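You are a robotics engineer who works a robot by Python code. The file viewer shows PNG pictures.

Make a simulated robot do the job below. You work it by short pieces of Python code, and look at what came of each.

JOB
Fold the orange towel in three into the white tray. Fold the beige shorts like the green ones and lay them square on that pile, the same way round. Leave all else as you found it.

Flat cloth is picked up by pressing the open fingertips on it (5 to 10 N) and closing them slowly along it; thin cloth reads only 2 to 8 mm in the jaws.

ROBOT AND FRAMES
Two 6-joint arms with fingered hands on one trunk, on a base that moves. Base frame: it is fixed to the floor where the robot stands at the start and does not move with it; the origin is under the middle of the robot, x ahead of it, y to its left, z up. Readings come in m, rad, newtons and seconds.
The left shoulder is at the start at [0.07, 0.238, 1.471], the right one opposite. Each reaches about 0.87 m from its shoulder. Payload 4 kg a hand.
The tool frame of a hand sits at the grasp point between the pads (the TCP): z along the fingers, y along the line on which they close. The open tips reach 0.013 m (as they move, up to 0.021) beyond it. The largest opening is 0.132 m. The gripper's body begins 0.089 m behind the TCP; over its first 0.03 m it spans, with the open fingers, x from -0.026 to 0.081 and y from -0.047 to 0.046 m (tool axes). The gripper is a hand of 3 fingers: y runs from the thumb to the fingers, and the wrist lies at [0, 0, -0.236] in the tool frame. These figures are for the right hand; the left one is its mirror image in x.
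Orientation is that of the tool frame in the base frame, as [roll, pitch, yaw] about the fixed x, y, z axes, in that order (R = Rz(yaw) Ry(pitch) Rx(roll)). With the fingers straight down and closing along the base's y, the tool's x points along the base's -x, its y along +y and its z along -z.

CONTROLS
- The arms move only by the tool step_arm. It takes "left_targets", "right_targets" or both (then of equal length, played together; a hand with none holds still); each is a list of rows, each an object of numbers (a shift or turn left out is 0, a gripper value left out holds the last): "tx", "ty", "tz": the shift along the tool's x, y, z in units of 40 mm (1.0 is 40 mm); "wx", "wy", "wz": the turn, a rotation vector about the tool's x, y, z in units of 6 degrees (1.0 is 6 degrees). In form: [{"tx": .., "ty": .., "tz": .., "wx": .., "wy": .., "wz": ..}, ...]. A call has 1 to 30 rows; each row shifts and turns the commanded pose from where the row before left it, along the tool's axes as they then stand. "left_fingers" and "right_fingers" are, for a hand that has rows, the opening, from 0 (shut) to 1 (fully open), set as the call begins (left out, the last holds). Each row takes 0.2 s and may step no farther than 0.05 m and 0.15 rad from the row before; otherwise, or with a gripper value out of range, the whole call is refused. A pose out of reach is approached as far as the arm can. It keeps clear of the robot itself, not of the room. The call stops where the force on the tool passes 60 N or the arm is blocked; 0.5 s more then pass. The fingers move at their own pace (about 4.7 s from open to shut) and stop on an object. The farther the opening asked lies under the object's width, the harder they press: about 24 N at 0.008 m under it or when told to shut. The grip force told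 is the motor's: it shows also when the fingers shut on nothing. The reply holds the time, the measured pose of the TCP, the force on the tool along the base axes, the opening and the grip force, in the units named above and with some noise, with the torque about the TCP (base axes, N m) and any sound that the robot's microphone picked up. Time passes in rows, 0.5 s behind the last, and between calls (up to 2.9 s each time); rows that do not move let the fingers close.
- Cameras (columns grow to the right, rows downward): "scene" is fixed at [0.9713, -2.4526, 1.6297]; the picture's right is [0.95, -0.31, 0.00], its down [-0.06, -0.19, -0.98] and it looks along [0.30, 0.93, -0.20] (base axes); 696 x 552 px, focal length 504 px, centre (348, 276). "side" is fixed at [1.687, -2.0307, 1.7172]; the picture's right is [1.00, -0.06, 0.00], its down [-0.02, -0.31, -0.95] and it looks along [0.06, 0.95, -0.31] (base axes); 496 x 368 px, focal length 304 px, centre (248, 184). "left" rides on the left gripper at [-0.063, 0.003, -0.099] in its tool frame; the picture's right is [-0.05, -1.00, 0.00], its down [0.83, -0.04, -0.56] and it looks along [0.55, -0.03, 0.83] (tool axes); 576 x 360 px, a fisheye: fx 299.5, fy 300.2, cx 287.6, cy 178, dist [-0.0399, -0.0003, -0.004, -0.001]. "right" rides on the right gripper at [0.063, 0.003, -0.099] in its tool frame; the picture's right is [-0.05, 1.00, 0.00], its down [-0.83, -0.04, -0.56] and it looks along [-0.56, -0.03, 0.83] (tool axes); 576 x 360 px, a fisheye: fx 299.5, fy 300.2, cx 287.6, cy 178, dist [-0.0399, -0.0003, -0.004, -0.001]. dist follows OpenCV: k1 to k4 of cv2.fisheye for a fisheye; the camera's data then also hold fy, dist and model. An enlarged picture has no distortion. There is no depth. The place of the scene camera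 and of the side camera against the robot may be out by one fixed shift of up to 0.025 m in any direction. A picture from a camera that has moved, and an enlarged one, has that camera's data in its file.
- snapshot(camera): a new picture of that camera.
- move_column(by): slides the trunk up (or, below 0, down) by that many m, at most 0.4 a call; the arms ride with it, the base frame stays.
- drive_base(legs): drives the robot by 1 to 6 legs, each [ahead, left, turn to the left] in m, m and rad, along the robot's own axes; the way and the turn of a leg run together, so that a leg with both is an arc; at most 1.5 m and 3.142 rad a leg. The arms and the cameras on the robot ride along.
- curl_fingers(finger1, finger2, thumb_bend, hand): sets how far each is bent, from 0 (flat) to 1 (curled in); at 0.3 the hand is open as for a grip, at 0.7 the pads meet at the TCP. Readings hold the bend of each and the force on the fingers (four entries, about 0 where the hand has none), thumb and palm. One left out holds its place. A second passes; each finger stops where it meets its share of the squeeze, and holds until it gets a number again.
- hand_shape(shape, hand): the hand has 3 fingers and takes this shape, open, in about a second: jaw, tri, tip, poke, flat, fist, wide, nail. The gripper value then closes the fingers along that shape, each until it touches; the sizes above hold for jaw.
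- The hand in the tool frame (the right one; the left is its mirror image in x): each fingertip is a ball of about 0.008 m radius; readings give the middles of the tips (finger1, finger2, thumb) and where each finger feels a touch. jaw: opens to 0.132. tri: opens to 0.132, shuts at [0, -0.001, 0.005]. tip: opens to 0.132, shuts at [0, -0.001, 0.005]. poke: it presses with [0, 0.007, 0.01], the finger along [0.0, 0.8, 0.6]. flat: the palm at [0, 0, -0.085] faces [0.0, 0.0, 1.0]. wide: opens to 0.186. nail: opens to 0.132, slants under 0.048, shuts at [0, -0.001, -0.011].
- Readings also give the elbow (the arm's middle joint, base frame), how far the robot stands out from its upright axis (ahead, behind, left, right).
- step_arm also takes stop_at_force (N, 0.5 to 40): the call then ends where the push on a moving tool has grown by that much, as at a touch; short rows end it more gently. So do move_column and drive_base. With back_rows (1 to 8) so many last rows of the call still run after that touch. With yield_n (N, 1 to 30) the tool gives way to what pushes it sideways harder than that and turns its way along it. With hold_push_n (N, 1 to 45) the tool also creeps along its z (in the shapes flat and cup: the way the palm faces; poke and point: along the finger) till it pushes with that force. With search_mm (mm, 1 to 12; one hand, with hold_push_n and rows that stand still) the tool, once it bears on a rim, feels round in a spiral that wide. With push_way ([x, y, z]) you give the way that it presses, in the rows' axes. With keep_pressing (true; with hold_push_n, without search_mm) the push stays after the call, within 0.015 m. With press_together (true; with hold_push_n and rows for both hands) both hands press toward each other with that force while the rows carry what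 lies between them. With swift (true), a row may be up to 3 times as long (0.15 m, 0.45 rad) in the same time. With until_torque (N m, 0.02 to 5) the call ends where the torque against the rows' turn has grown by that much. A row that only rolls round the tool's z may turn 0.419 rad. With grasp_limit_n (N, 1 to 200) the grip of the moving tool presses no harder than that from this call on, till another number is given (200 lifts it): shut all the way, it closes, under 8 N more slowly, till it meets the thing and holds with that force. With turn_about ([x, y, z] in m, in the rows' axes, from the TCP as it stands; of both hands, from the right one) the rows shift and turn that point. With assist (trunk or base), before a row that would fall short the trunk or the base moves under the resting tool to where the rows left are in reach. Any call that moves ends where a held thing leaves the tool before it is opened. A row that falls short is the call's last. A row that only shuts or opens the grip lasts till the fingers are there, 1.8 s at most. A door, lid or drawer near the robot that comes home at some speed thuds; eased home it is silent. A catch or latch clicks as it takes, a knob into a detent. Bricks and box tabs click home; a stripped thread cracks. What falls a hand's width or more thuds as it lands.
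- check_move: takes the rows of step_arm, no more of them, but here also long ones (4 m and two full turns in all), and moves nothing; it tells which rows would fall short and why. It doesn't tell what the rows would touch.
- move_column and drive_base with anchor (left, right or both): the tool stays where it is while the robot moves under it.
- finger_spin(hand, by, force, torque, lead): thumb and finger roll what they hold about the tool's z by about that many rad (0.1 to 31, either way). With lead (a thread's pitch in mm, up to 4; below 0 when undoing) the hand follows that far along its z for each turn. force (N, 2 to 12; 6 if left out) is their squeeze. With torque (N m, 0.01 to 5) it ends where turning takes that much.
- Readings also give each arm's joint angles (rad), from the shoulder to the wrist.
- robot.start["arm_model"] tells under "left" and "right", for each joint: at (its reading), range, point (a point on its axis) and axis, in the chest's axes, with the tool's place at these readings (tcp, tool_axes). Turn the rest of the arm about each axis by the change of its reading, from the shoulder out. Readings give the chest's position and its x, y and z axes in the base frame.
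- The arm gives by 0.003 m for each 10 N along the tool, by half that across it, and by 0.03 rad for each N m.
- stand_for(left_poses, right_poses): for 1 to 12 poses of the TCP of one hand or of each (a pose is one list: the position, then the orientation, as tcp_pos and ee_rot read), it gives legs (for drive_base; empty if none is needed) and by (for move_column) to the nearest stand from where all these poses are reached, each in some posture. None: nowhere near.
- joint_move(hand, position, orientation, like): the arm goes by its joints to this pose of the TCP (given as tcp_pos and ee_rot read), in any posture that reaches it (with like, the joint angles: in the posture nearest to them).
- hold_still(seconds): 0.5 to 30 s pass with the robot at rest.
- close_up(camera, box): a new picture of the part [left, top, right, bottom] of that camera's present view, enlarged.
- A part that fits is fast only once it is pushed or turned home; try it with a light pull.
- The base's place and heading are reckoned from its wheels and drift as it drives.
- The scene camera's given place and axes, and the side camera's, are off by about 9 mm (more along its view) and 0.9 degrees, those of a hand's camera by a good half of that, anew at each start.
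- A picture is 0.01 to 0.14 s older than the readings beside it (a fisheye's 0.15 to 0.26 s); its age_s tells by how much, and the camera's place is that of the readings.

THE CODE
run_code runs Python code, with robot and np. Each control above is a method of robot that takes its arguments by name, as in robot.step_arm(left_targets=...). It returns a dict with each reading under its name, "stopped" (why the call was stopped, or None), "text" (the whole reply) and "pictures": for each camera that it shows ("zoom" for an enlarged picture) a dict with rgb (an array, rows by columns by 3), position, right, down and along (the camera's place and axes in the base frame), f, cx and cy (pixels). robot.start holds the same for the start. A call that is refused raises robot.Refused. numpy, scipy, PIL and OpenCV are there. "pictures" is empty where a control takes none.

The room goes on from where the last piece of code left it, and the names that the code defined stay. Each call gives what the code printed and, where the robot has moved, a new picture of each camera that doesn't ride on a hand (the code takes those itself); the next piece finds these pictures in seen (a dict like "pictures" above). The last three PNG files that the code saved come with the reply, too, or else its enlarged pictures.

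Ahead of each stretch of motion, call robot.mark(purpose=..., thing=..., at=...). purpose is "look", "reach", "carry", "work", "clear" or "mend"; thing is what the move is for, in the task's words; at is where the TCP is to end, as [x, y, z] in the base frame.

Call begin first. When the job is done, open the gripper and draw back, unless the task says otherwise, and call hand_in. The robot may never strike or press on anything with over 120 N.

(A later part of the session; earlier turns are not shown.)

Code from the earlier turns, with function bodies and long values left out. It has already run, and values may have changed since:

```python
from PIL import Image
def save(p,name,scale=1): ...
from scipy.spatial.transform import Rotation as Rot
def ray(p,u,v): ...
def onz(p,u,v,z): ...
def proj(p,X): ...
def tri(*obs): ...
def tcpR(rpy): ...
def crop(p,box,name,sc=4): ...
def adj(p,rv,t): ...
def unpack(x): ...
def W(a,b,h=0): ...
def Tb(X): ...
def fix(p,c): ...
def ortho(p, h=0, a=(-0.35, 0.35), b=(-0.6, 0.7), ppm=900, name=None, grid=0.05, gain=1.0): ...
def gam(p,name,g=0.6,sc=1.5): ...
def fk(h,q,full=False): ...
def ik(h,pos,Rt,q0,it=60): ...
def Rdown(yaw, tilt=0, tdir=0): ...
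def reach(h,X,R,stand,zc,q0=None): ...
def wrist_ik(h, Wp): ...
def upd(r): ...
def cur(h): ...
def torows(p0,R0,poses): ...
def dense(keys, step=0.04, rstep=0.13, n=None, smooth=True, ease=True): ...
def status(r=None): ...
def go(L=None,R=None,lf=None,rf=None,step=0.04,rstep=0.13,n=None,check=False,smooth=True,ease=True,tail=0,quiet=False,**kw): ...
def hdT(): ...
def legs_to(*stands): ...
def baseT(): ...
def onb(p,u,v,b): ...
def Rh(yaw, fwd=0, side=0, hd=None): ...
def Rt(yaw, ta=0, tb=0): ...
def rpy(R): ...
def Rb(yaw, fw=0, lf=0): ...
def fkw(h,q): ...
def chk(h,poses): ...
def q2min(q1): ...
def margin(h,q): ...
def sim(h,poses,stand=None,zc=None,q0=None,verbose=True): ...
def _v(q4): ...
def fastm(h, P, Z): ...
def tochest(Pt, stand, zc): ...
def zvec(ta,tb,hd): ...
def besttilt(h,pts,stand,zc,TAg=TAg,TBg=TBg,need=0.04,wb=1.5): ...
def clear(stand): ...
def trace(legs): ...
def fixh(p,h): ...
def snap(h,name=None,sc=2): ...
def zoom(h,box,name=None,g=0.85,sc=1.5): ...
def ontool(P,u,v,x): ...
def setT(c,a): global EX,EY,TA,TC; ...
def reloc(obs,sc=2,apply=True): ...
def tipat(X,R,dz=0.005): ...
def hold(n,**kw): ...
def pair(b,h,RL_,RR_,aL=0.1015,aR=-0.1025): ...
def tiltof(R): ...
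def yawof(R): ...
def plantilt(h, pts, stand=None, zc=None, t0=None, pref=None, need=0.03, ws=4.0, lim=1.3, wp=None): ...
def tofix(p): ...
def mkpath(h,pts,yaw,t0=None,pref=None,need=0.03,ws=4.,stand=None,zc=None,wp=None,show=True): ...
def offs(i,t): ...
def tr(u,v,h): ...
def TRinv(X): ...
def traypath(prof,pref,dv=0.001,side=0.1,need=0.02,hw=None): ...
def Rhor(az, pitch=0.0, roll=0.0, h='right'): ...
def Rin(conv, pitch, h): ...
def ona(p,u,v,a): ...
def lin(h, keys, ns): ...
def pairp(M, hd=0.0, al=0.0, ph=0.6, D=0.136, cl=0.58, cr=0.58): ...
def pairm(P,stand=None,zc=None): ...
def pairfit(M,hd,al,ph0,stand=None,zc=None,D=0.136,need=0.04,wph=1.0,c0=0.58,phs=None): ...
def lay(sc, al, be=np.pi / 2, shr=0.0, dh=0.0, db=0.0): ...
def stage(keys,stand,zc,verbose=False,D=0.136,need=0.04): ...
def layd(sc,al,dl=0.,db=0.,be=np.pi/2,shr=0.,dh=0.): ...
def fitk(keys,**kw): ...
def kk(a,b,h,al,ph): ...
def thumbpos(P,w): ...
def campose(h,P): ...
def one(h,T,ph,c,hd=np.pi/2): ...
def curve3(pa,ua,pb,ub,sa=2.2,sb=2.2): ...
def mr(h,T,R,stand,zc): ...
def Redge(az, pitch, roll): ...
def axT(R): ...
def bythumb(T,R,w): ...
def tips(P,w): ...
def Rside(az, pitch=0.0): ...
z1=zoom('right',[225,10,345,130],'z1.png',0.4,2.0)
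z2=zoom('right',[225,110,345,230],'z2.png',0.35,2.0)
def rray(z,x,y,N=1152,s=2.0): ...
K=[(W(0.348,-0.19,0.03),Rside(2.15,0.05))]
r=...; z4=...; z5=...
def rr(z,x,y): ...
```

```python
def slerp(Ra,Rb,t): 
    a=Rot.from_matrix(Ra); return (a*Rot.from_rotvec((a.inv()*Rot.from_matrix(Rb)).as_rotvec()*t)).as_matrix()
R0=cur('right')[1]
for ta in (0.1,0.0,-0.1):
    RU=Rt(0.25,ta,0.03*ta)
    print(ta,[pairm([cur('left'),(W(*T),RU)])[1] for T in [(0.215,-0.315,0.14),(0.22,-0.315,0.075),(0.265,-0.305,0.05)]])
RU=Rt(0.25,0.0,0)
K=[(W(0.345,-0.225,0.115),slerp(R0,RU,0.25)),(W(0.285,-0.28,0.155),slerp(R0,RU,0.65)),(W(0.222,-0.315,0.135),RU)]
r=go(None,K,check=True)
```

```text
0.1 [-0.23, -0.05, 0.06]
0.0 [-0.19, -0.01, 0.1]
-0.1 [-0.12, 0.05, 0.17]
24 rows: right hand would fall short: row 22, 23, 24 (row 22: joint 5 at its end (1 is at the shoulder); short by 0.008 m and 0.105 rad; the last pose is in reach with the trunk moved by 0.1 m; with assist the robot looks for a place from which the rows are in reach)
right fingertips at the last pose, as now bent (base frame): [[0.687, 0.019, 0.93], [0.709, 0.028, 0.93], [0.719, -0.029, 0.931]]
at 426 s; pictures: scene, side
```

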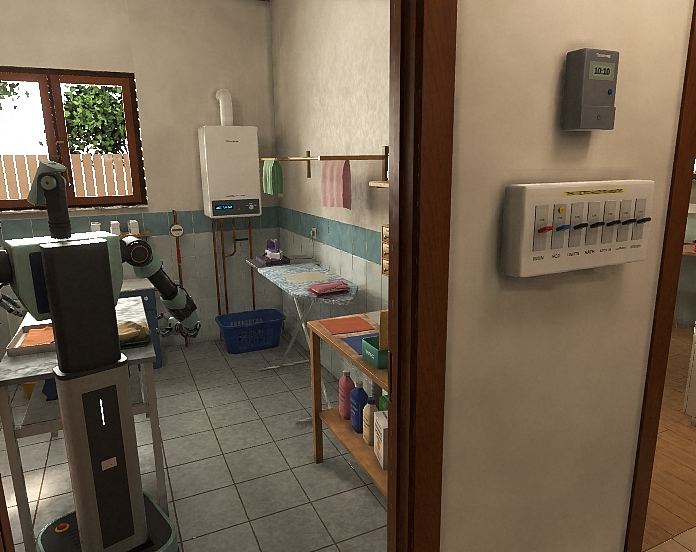

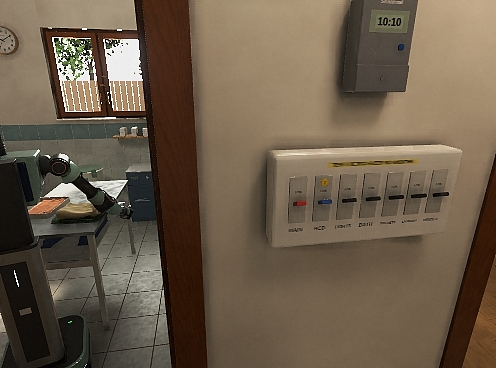

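```python
for zc in (1.38,1.42,1.46):
  for ta in (0.15,0.0):
    RU=Rt(0.25,ta,0.25*ta)
    print(zc,ta,[pairm([cur('left'),(W(*T),RU)],None,zc)[1] for T in [(0.215,-0.315,0.135),(0.22,-0.315,0.075),(0.265,-0.305,0.05)]],[pairm([cur('left'),(W(0.05,-0.365,0.05),Rt(0.0,t,0))],None,zc)[1] for t in (-0.4,-0.6,-0.8)])
```

```text
1.38 0.15 [0.05, 0.23, 0.33] [0.14, 0.25, 0.33]
1.38 0.0 [0.07, 0.25, 0.35] [0.14, 0.25, 0.33]
1.42 0.15 [0.17, 0.27, 0.35] [0.14, 0.24, 0.31]
1.42 0.0 [0.19, 0.36, 0.34] [0.14, 0.24, 0.31]
1.46 0.15 [0.27, 0.26, 0.25] [0.14, 0.23, 0.2]
1.46 0.0 [0.3, 0.32, 0.23] [0.14, 0.23, 0.2]
at 426 s; pictures: none, as the robot has not moved
```

```python
robot.mark(purpose='mend',thing='beige shorts',at=[float(x) for x in W(0.222,-0.315,0.135)])
r=upd(robot.move_column(by=0.12)); status()
R0=cur('right')[1]; RU=Rt(0.25,0.08,0.02)
K=[(W(0.29,-0.255,0.16),slerp(R0,RU,0.5)),(W(0.222,-0.315,0.135),RU)]
r=go(None,K,check=True)
if 'fall short' not in r['text']:
    r=go(None,K,rf=0.42)
    pr=snap('right','r.png'); zs=zoom('side',[52,185,112,226],'a.png',0.65,2.0)
    ortho(pr,0.08,(0.1,0.36),(-0.48,-0.12),2500,'o.png',grid=0.02)
```

```text
l T [-0.2054 -0.3374  0.3345] F [-0.4 -0.2  0.3] w 0.0461 g 0.1 q [ 0.57  0.03  0.    1.6   0.78 -1.85  0.29]
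r T [ 0.3481 -0.19    0.1493] F [-0.6  0.   0.5] w 0.0397 g 0.0 q [ 0.08  0.59  0.    0.82  2.72 -0.86  0.88]
base [0.6203, -0.5815, 2.006] chest z 1.4088 stopped None t 428.1
24 rows: every row is in reach
right fingertips at the last pose, as now bent (base frame): [[0.687, 0.019, 0.929], [0.709, 0.028, 0.931], [0.72, -0.029, 0.931]]
right err [-0.7 -0.4  0.9] rot 0.002
l T [-0.2058 -0.3376  0.3352] F [-0.1  0.   0.4] w 0.0461 g 0.0 q [ 0.57  0.03  0.    1.6   0.78 -1.85  0.29]
r T [ 0.2213 -0.3153  0.1359] F [-0.1  0.2  0.3] w 0.0551 g 0.1 q [ 0.24  0.2   0.    1.62  0.12 -1.86  0.02]
base [0.6203, -0.5815, 2.006] chest z 1.4088 stopped None t 433.5
at 434 s; pictures: scene, side, r.png, a.png, o.png
```

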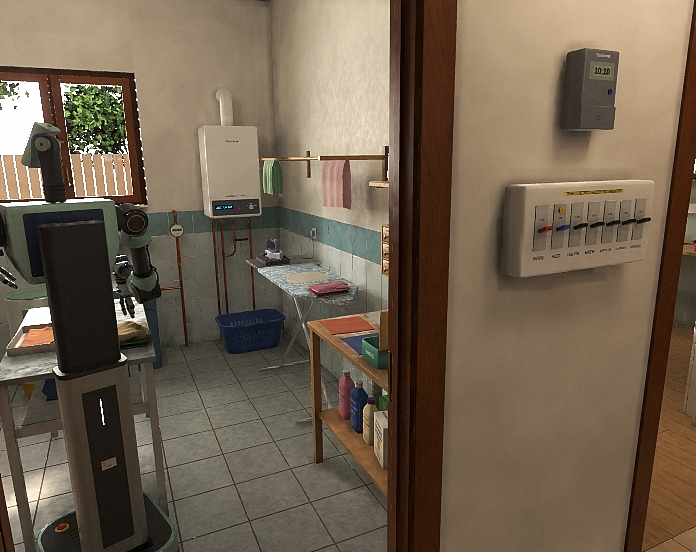

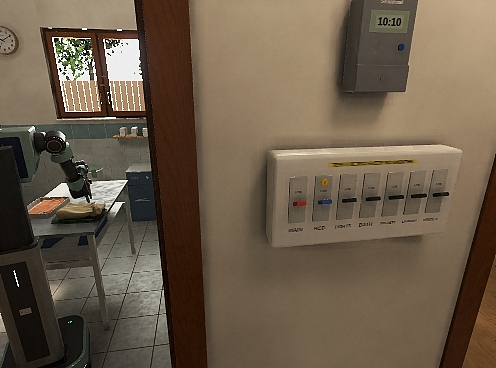

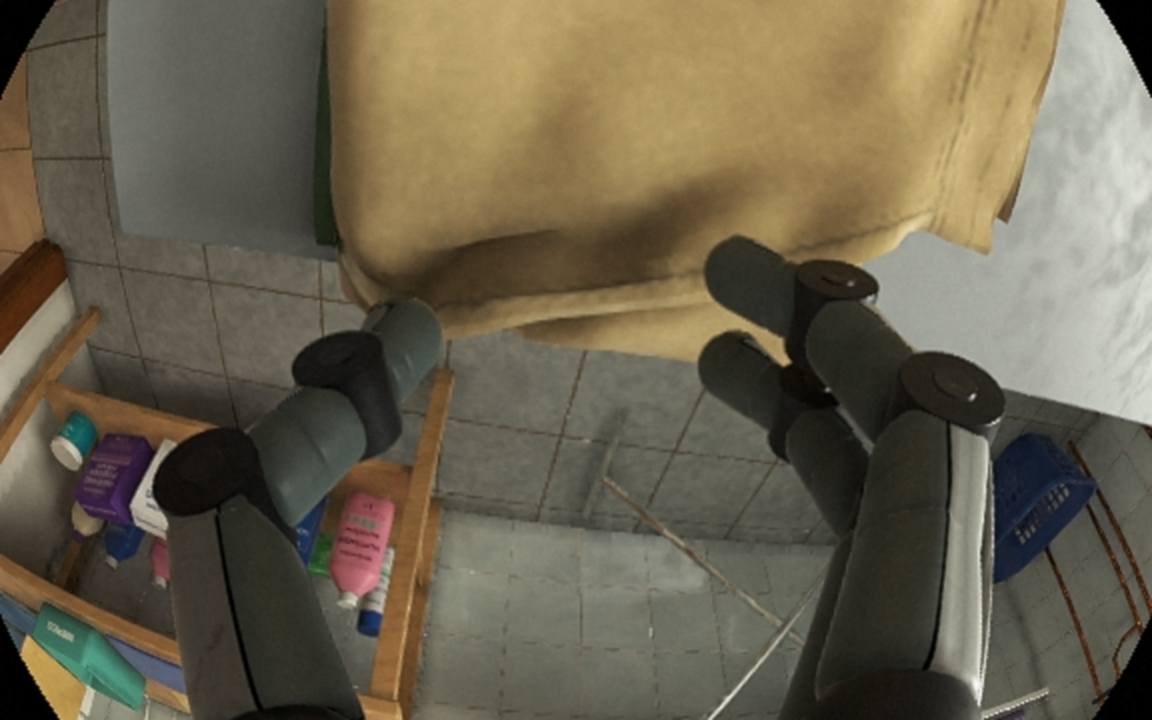

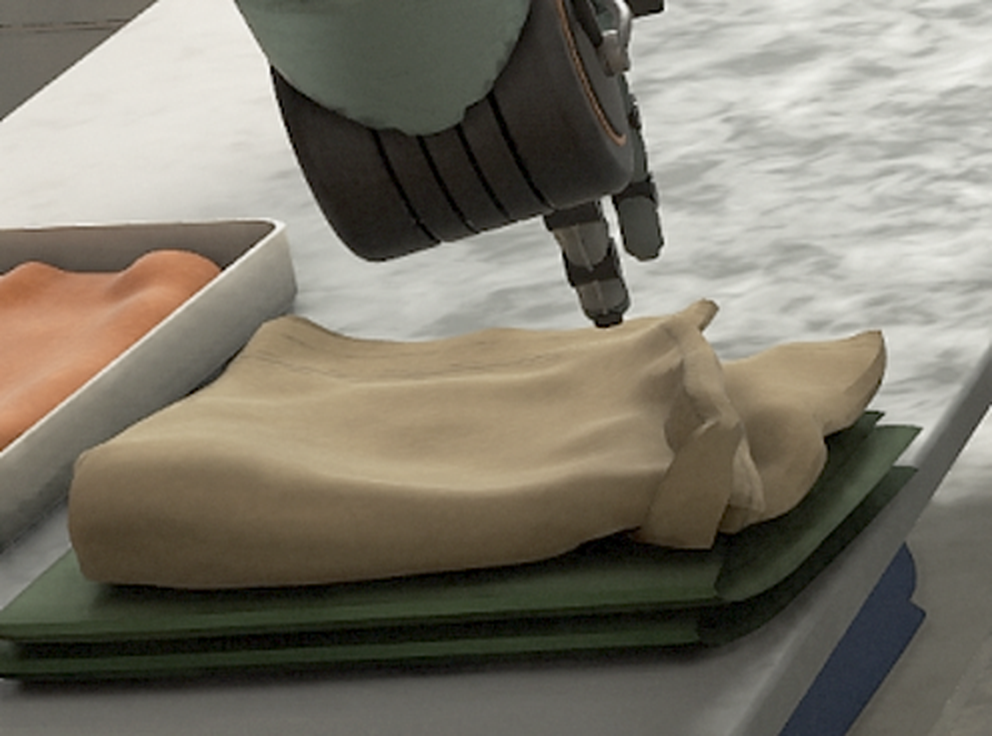

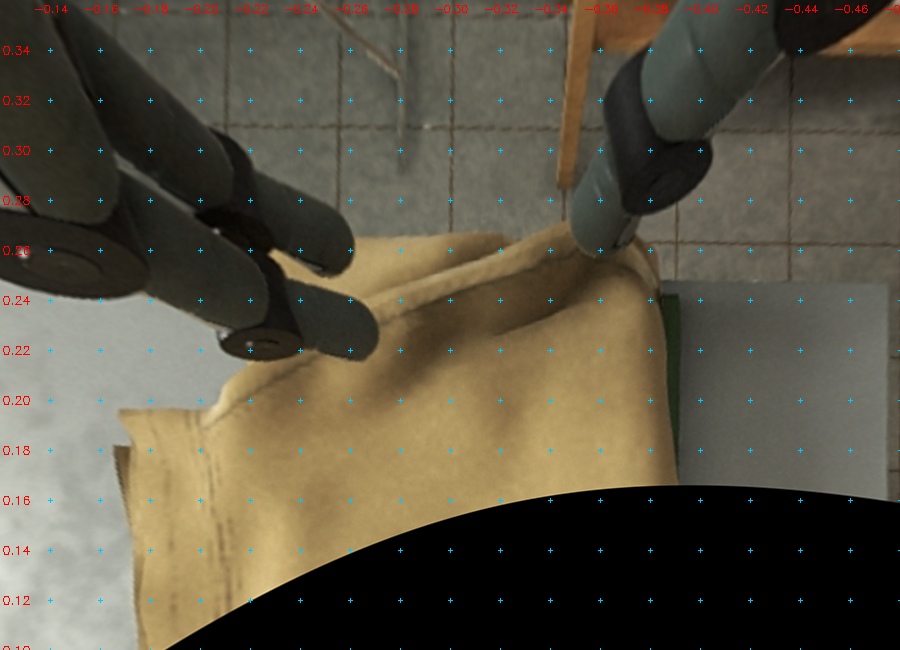

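```python
RS=Rt(0.5,0.05,0.02)
K=[(W(0.221,-0.318,0.095),RS),(W(0.226,-0.316,0.083),RS),(W(0.243,-0.309,0.078),RS),(W(0.253,-0.305,0.066),RS)]
print(tips(K[-1],0.055))
r=go(None,K,check=True)
if 'fall short' not in r['text']:
    robot.mark(purpose='mend',thing='beige shorts',at=[float(x) for x in K[-1][0]])
    r=go(None,K,step=0.009)
    r=hold(8,hands=('right',),hold_push_n=5); status()
    pr=snap('right','r.png'); zs=zoom('side',[52,185,112,226],'a.png',0.65,2.0)
```

```text
[[0.271, -0.337, 0.059], [0.226, -0.279, 0.058], [0.247, -0.268, 0.059]]
5 rows: every row is in reach
right fingertips at the last pose, as now bent (base frame): [[0.708, 0.034, 0.859], [0.728, 0.048, 0.861], [0.761, -0.017, 0.861]]
right err [ 0.1  0.7 -1.2] rot 0.003
l T [-0.2055 -0.3378  0.3353] F [-0.3 -0.2  0.2] w 0.0461 g 0.1 q [ 0.57  0.03  0.    1.6   0.78 -1.85  0.29]
r T [ 0.2532 -0.3043  0.0648] F [-0.5 -0.3  0.7] w 0.0551 g 0.0 q [ 0.23  0.26  0.    1.39  0.2  -1.61 -0.26]
base [0.6203, -0.5815, 2.006] chest z 1.4088 stopped None t 436.7
l T [-0.2057 -0.3379  0.3353] F [-0.2 -0.2  0.2] w 0.0461 g 0.1 q [ 0.57  0.03  0.    1.6   0.78 -1.85  0.29]
r T [ 0.2536 -0.304   0.0589] F [-0.5 -0.2  2.4] w 0.0548 g 0.1 q [ 0.23  0.26  0.    1.37  0.2  -1.59 -0.26]
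base [0.6203, -0.5815, 2.006] chest z 1.4088 stopped None t 438.7
at 439 s; pictures: scene, side, r.png, a.png
```

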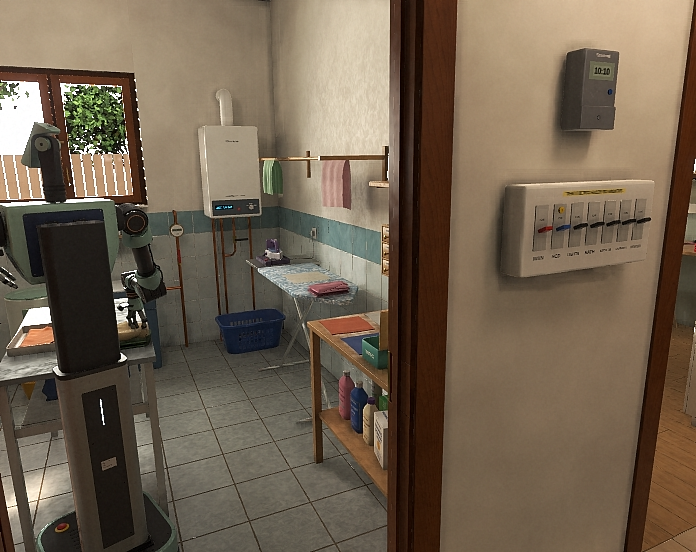

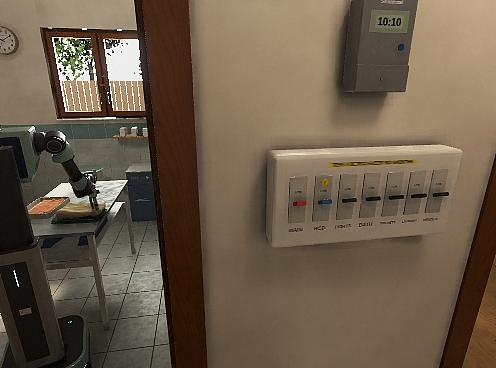

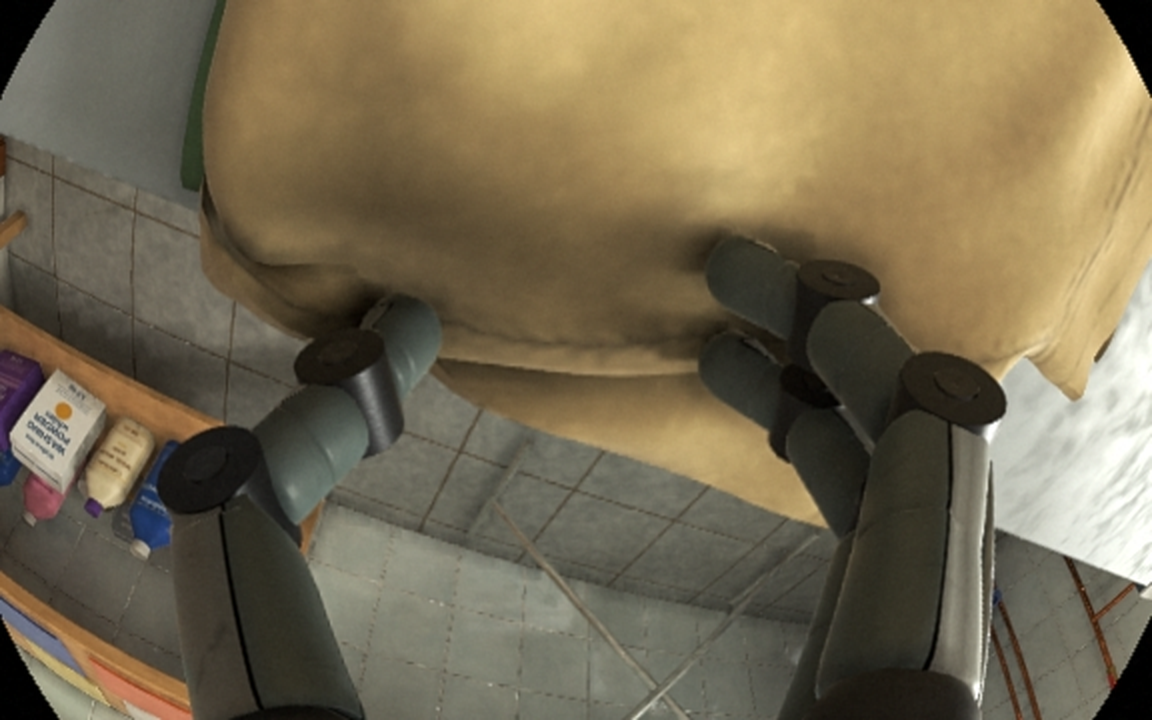

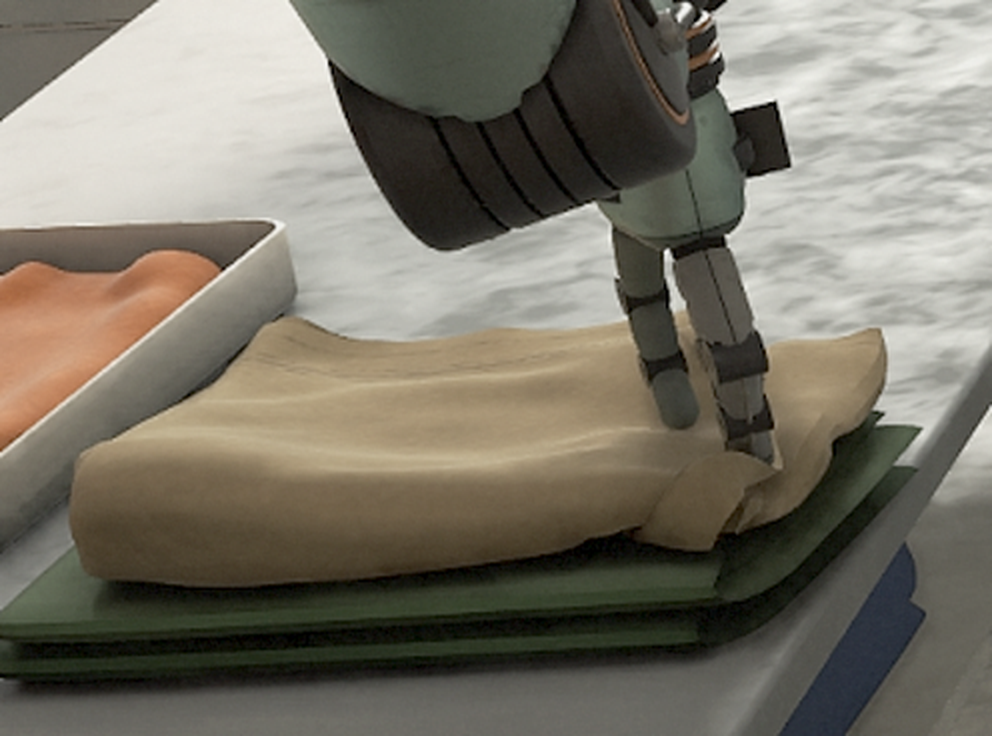

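```python
RV=Rt(0.0,-0.45,0.0)
K=[(W(0.254,-0.304,0.095),RS),(W(0.215,-0.315,0.17),slerp(RS,RV,0.5)),(W(0.15,-0.33,0.20),RV)]
r=go(None,K,check=True)
if 'fall short' not in r['text']:
    robot.mark(purpose='clear',thing='beige shorts',at=[float(x) for x in K[-1][0]])
    r=go(None,K,step=0.025)
    pr=snap('right','r.png'); zs=zoom('side',[52,185,112,226],'a.png',0.65,2.0)
    ortho(pr,0.045,(-0.06,0.36),(-0.5,-0.08),2000,'o.png',grid=0.05)
```

```text
8 rows: every row is in reach
right fingertips at the last pose, as now bent (base frame): [[0.622, 0.005, 1.0], [0.644, 0.009, 0.989], [0.644, -0.064, 0.995]]
right err [-0.   0.2 -0.3] rot 0.003
l T [-0.2054 -0.3379  0.3353] F [-0.2  0.1  0.2] w 0.0461 g 0.1 q [ 0.57  0.03  0.    1.6   0.78 -1.85  0.29]
r T [ 0.15   -0.3298  0.1997] F [-0.1 -0.1  0.5] w 0.0554 g 0.0 q [ 0.2   0.39  0.    1.76  0.84 -1.75  0.48]
base [0.6203, -0.5815, 2.006] chest z 1.4088 stopped None t 440.9
at 441 s; pictures: scene, side, r.png, a.png, o.png
```

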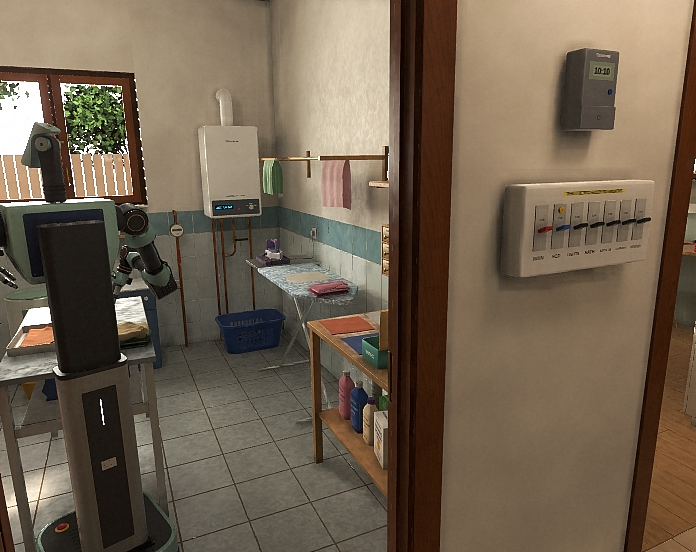

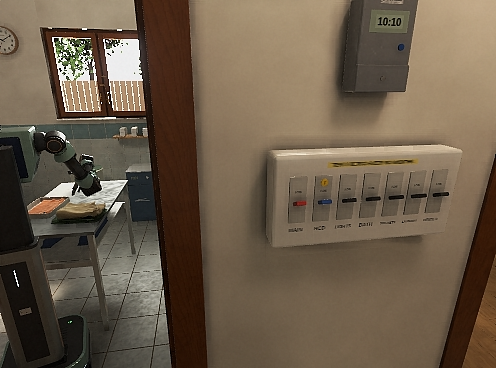

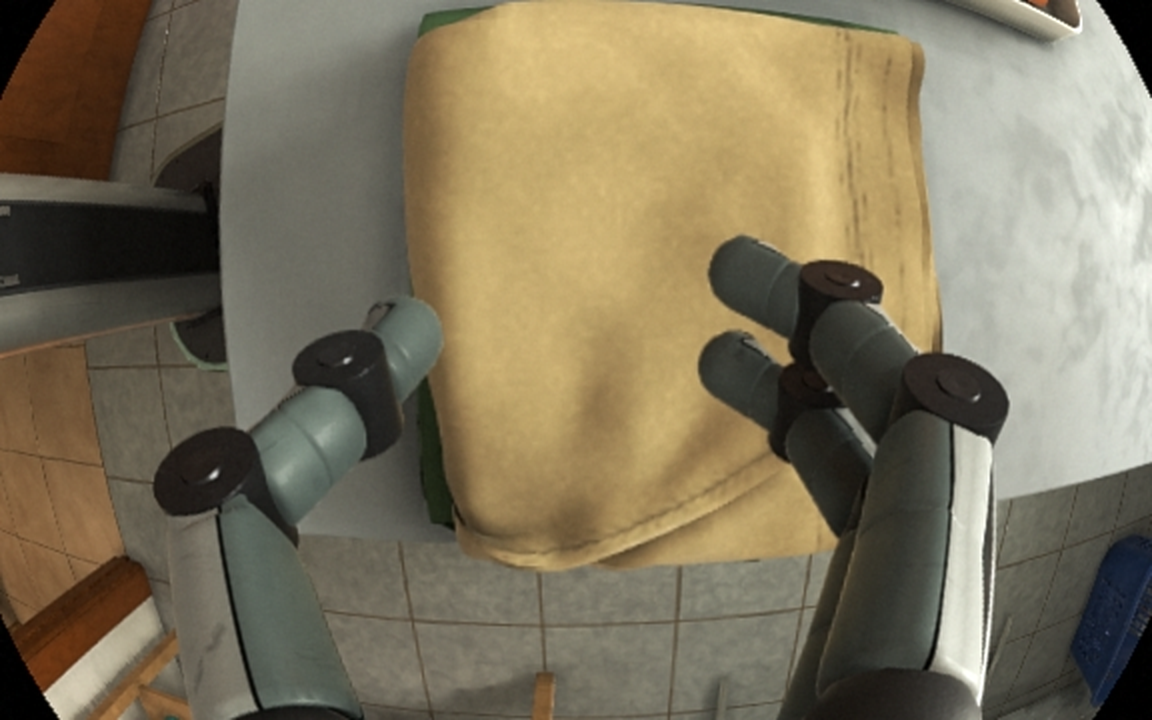

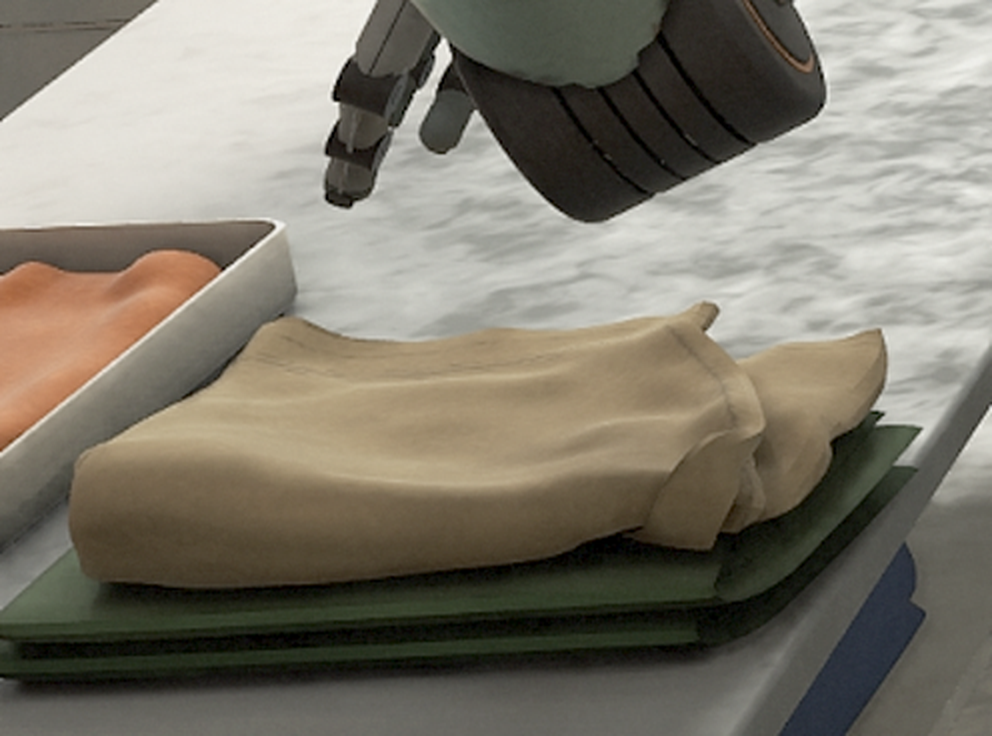

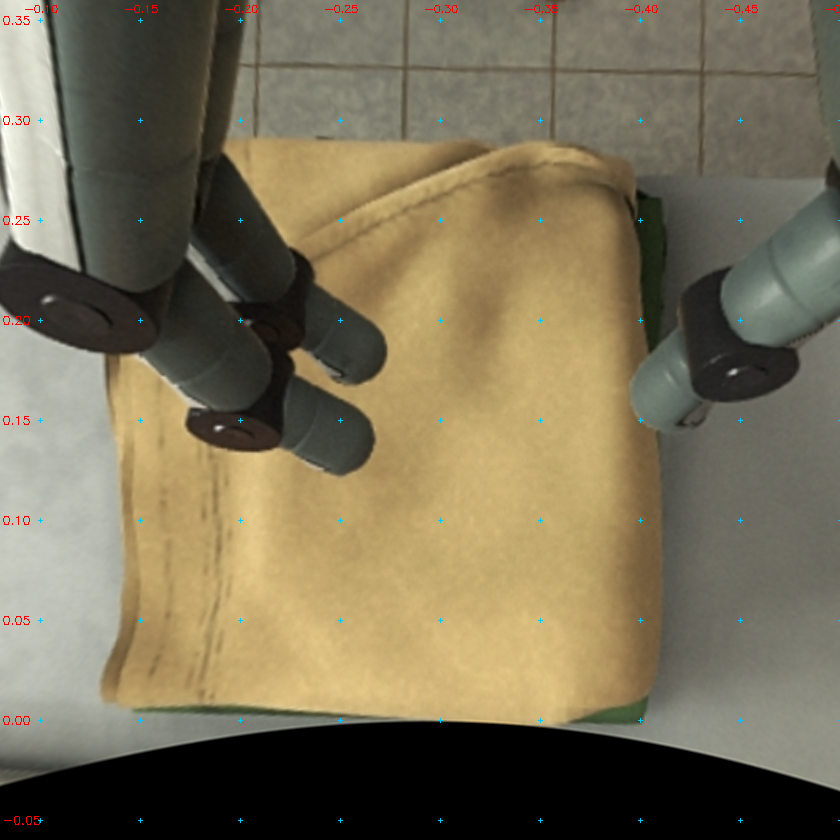

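```python
RP=Rt(0.0,-0.35,0.0)
K=[(W(0.075,-0.337,0.135),RP),(W(0.056,-0.338,0.09),RP),(W(0.055,-0.338,0.064),RP)]
print([pairm([cur('left'),k])[1] for k in K],tips(K[-1],0.055))
r=go(None,K,check=True)
if 'fall short' not in r['text']:
    robot.mark(purpose='work',thing='beige shorts',at=[float(x) for x in K[-1][0]])
    r=go(None,K,step=0.022)
    r=hold(9,hands=('right',),hold_push_n=6,push_way=[float(x) for x in cur('right')[1].T@np.array([0,0,-1.])]); status()
    pr=snap('right','r.png'); zs=zoom('side',[52,185,112,226],'a.png',0.65,2.0)
```

```text
[0.2, 0.15, 0.15] [[0.053, -0.375, 0.057], [0.041, -0.303, 0.062], [0.064, -0.303, 0.053]]
6 rows: every row is in reach
right fingertips at the last pose, as now bent (base frame): [[0.529, -0.016, 0.863], [0.551, -0.013, 0.855], [0.551, -0.086, 0.86]]
right err [-0.4 -0.3  0.7] rot 0.006
l T [-0.2059 -0.3381  0.3353] F [-0.4 -0.1  0.3] w 0.0461 g 0.1 q [ 0.57  0.03  0.    1.6   0.78 -1.85  0.29]
r T [ 0.0545 -0.3382  0.0647] F [0.  0.  2.7] w 0.0557 g 0.0 q [ 0.22 -0.    0.    1.39  0.33 -1.51  0.29]
base [0.6203, -0.5815, 2.006] chest z 1.4089 stopped None t 443.2
l T [-0.2059 -0.3382  0.3354] F [-0.3 -0.1  0.3] w 0.0461 g 0.1 q [ 0.57  0.03  0.    1.6   0.78 -1.85  0.29]
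r T [ 0.0547 -0.3378  0.0614] F [-0.2 -0.4  4.5] w 0.0563 g 0.1 q [ 0.22 -0.    0.    1.38  0.33 -1.5   0.29]
base [0.6203, -0.5815, 2.006] chest z 1.4089 stopped None t 445.5
at 446 s; pictures: scene, side, r.png, a.png
```

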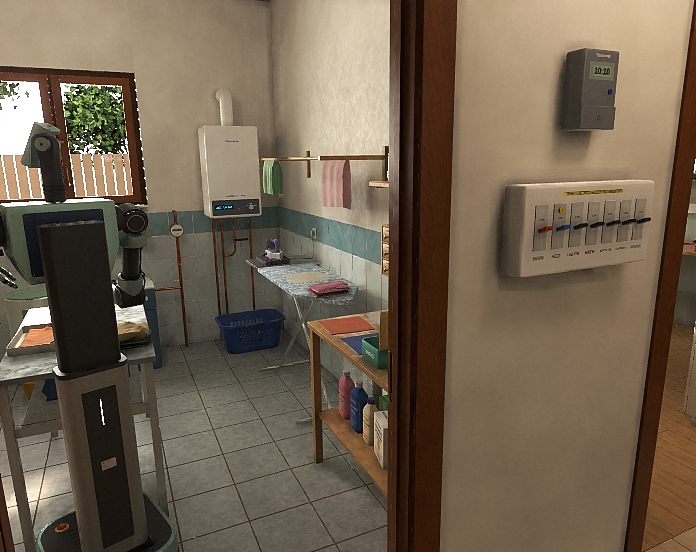

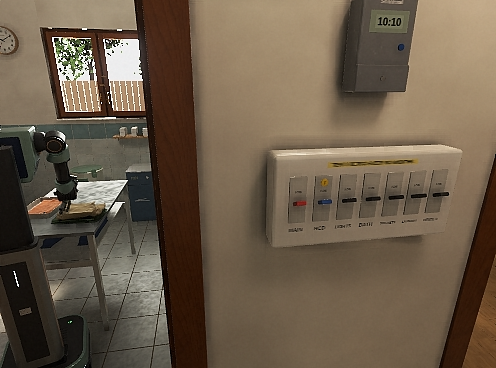

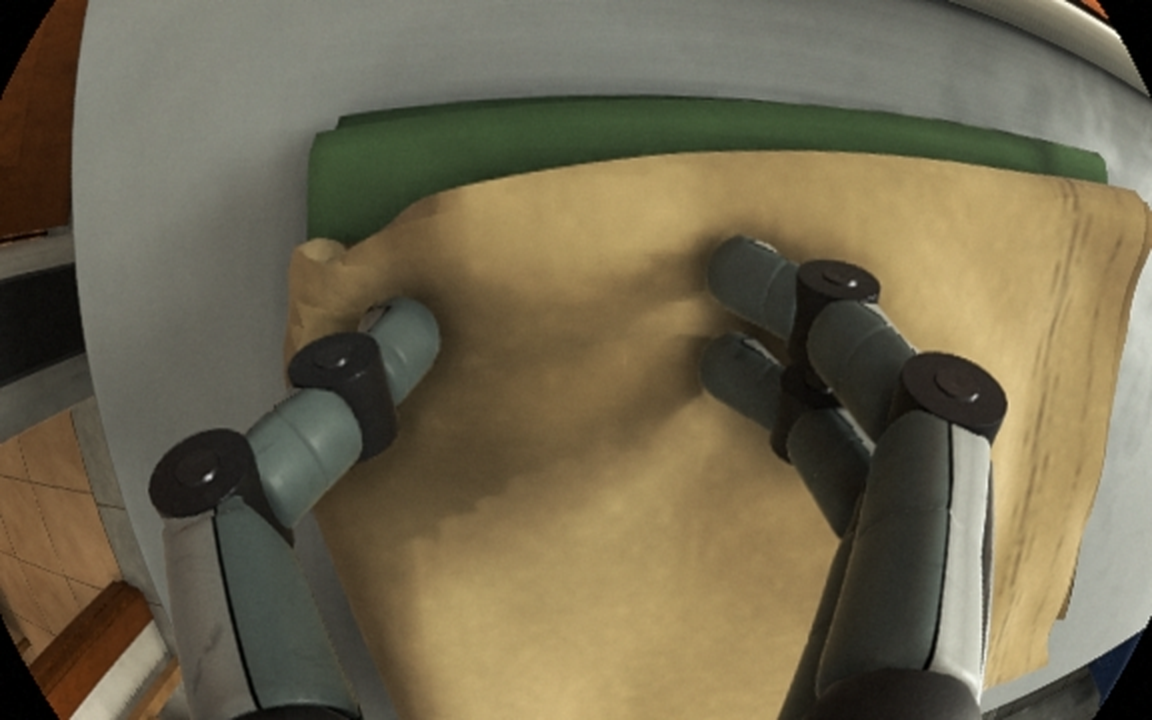

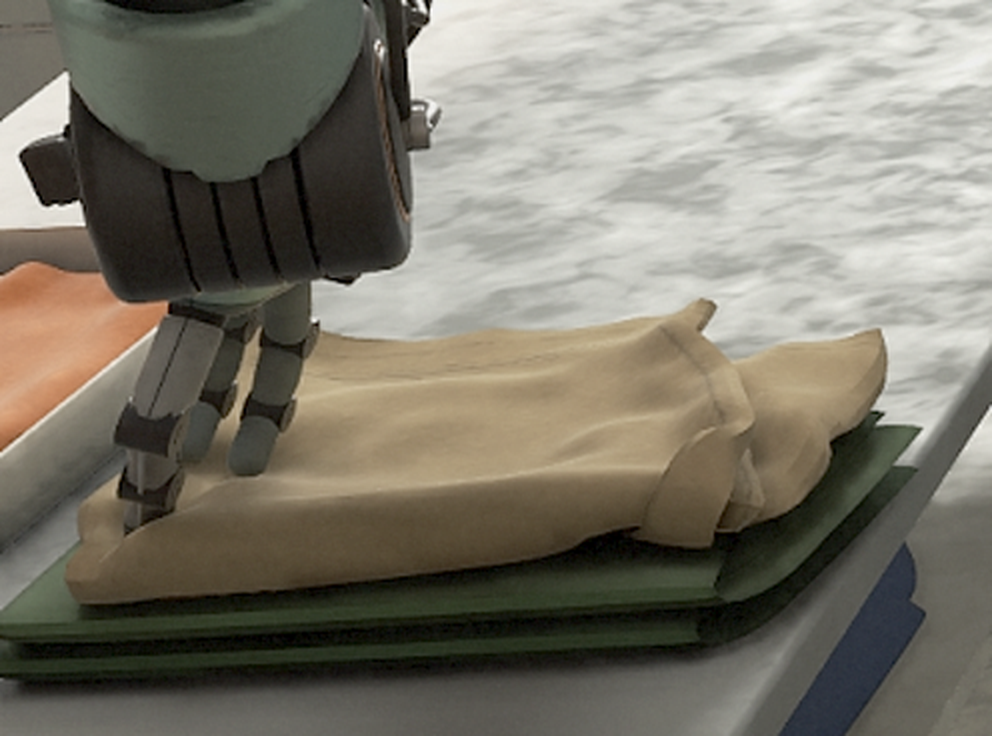

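```python
K=[(W(0.055,-0.338,0.11),RP),(W(0.10,-0.335,0.22),Rt(0,-0.45,0.08)),(W(0.14,-0.34,0.31),Rt(0,-0.55,0.2))]
r=go(None,K,check=True)
if 'fall short' not in r['text']:
    robot.mark(purpose='clear',thing='beige shorts',at=[float(x) for x in K[-1][0]])
    r=go(None,K,step=0.03)
    pr=snap('right','r.png'); zs=zoom('side',[25,180,112,230],'a.png',0.65,2.2)
    ortho(pr,0.045,(-0.1,0.36),(-0.5,-0.08),2000,'o.png',grid=0.05)
```

```text
8 rows: every row is in reach
right fingertips at the last pose, as now bent (base frame): [[0.615, -0.005, 1.117], [0.636, -0.001, 1.104], [0.633, -0.074, 1.098]]
right err [-0.2  0.7 -2. ] rot 0.012
l T [-0.2052 -0.3377  0.3353] F [-0.2  0.1  0.2] w 0.0461 g 0.0 q [ 0.57  0.03  0.    1.6   0.78 -1.85  0.29]
r T [ 0.1399 -0.3392  0.308 ] F [-0.3  0.   0.2] w 0.056 g 0.1 q [ 0.16  0.6   0.    2.09  1.05 -1.65  0.74]
base [0.6203, -0.5815, 2.006] chest z 1.4088 stopped None t 448.1
at 448 s; pictures: scene, side, r.png, a.png, o.png
```

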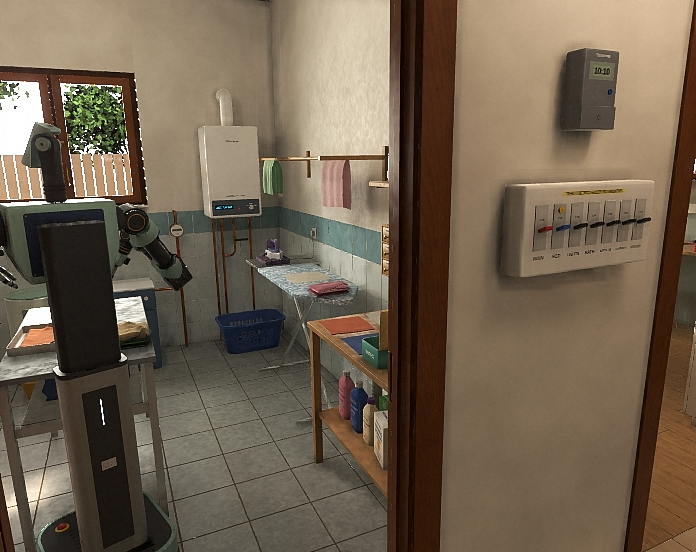

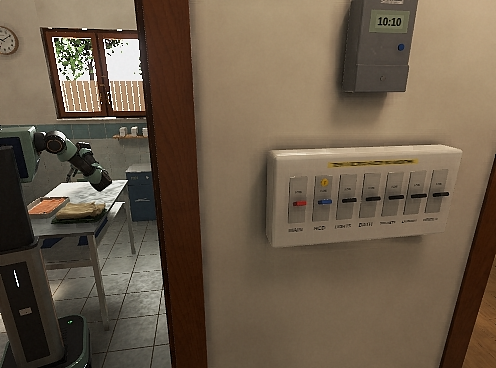

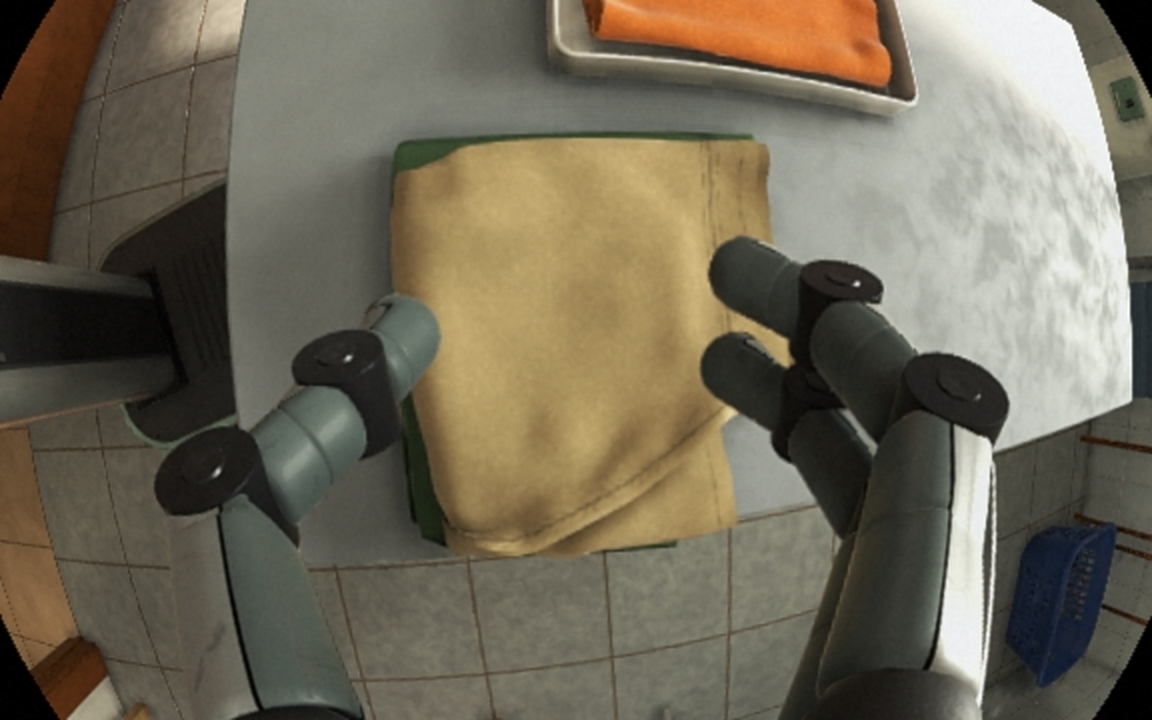

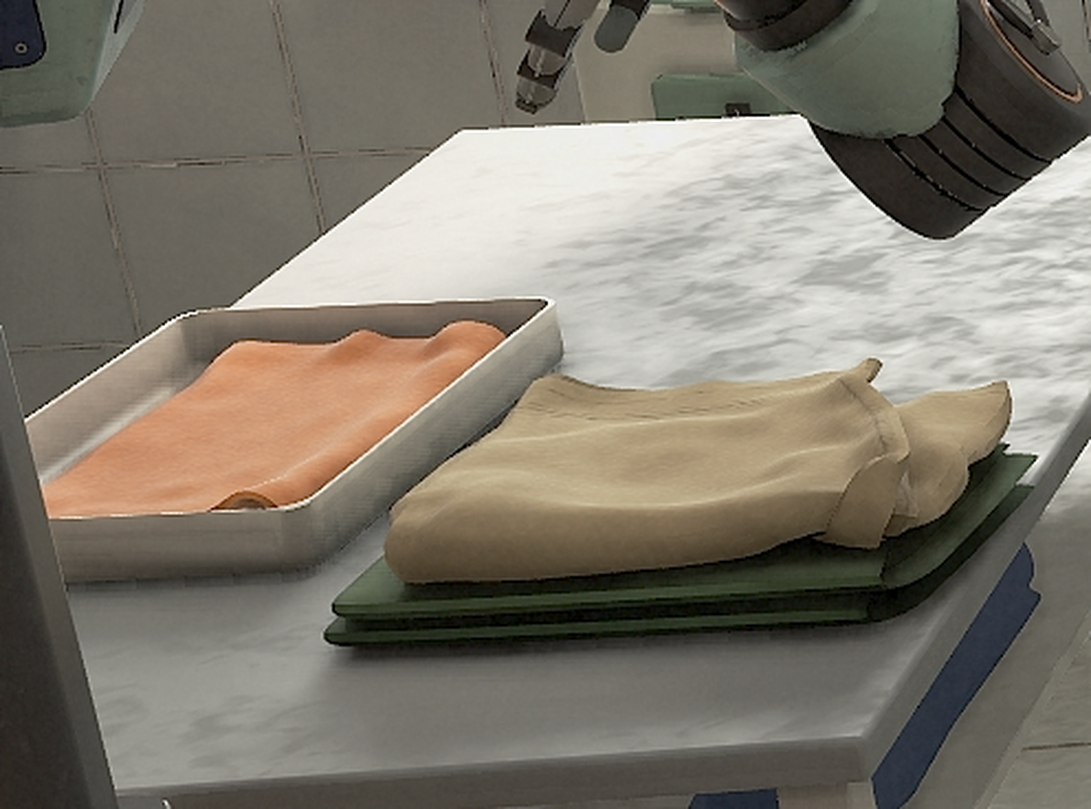

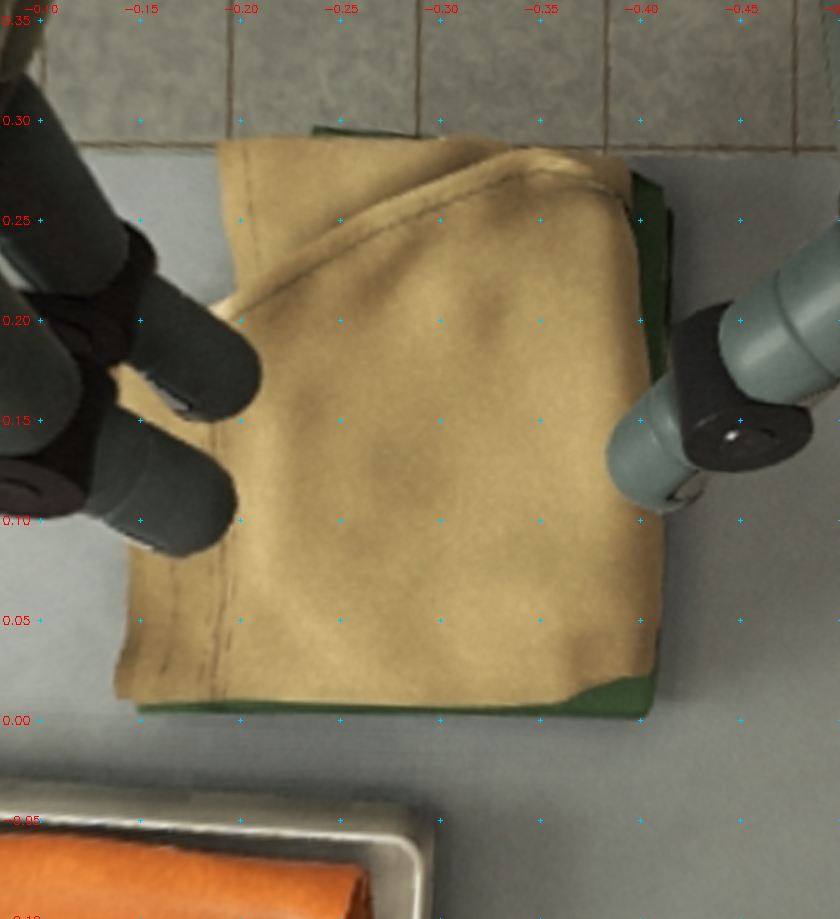

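```python
pl=snap('left','l.png'); status()
```

```text
l T [-0.2052 -0.3377  0.3353] F [-0.2  0.1  0.2] w 0.0461 g 0.0 q [ 0.57  0.03  0.    1.6   0.78 -1.85  0.29]
r T [ 0.1399 -0.3392  0.308 ] F [-0.3  0.   0.2] w 0.056 g 0.1 q [ 0.16  0.6   0.    2.09  1.05 -1.65  0.74]
base [0.6203, -0.5815, 2.006] chest z 1.4088 stopped None t 448.1
at 448 s; pictures: l.png
```

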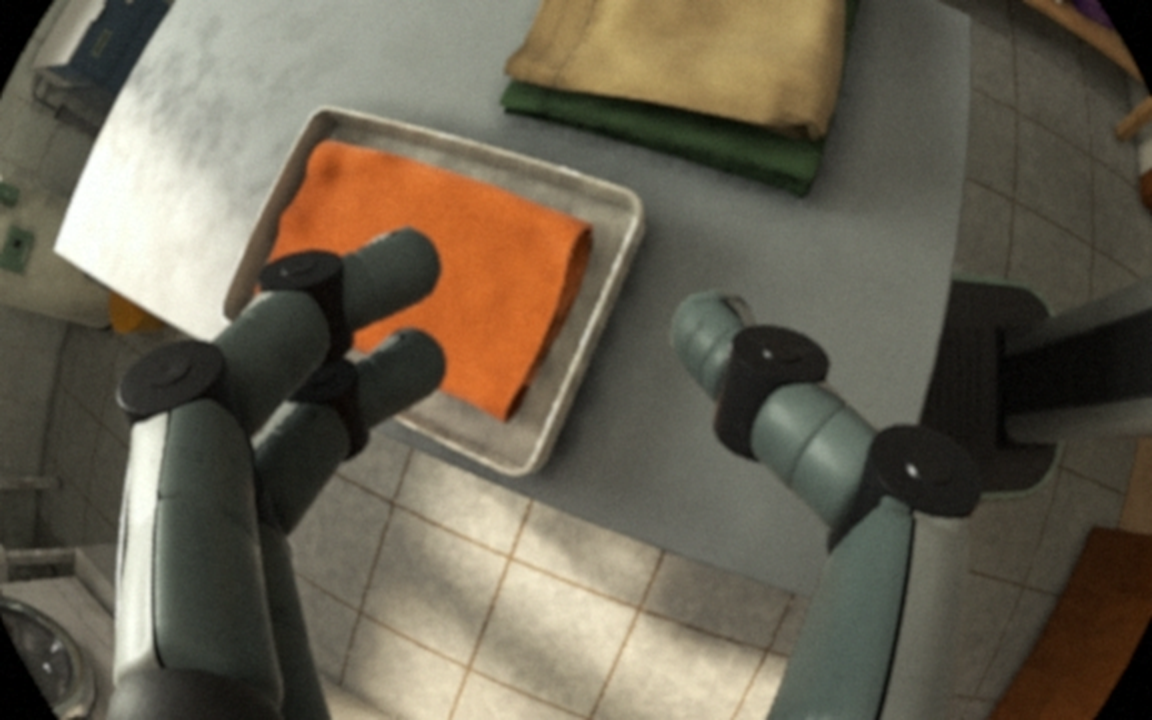

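Request:
hand_in()

```text
Handed in.
```

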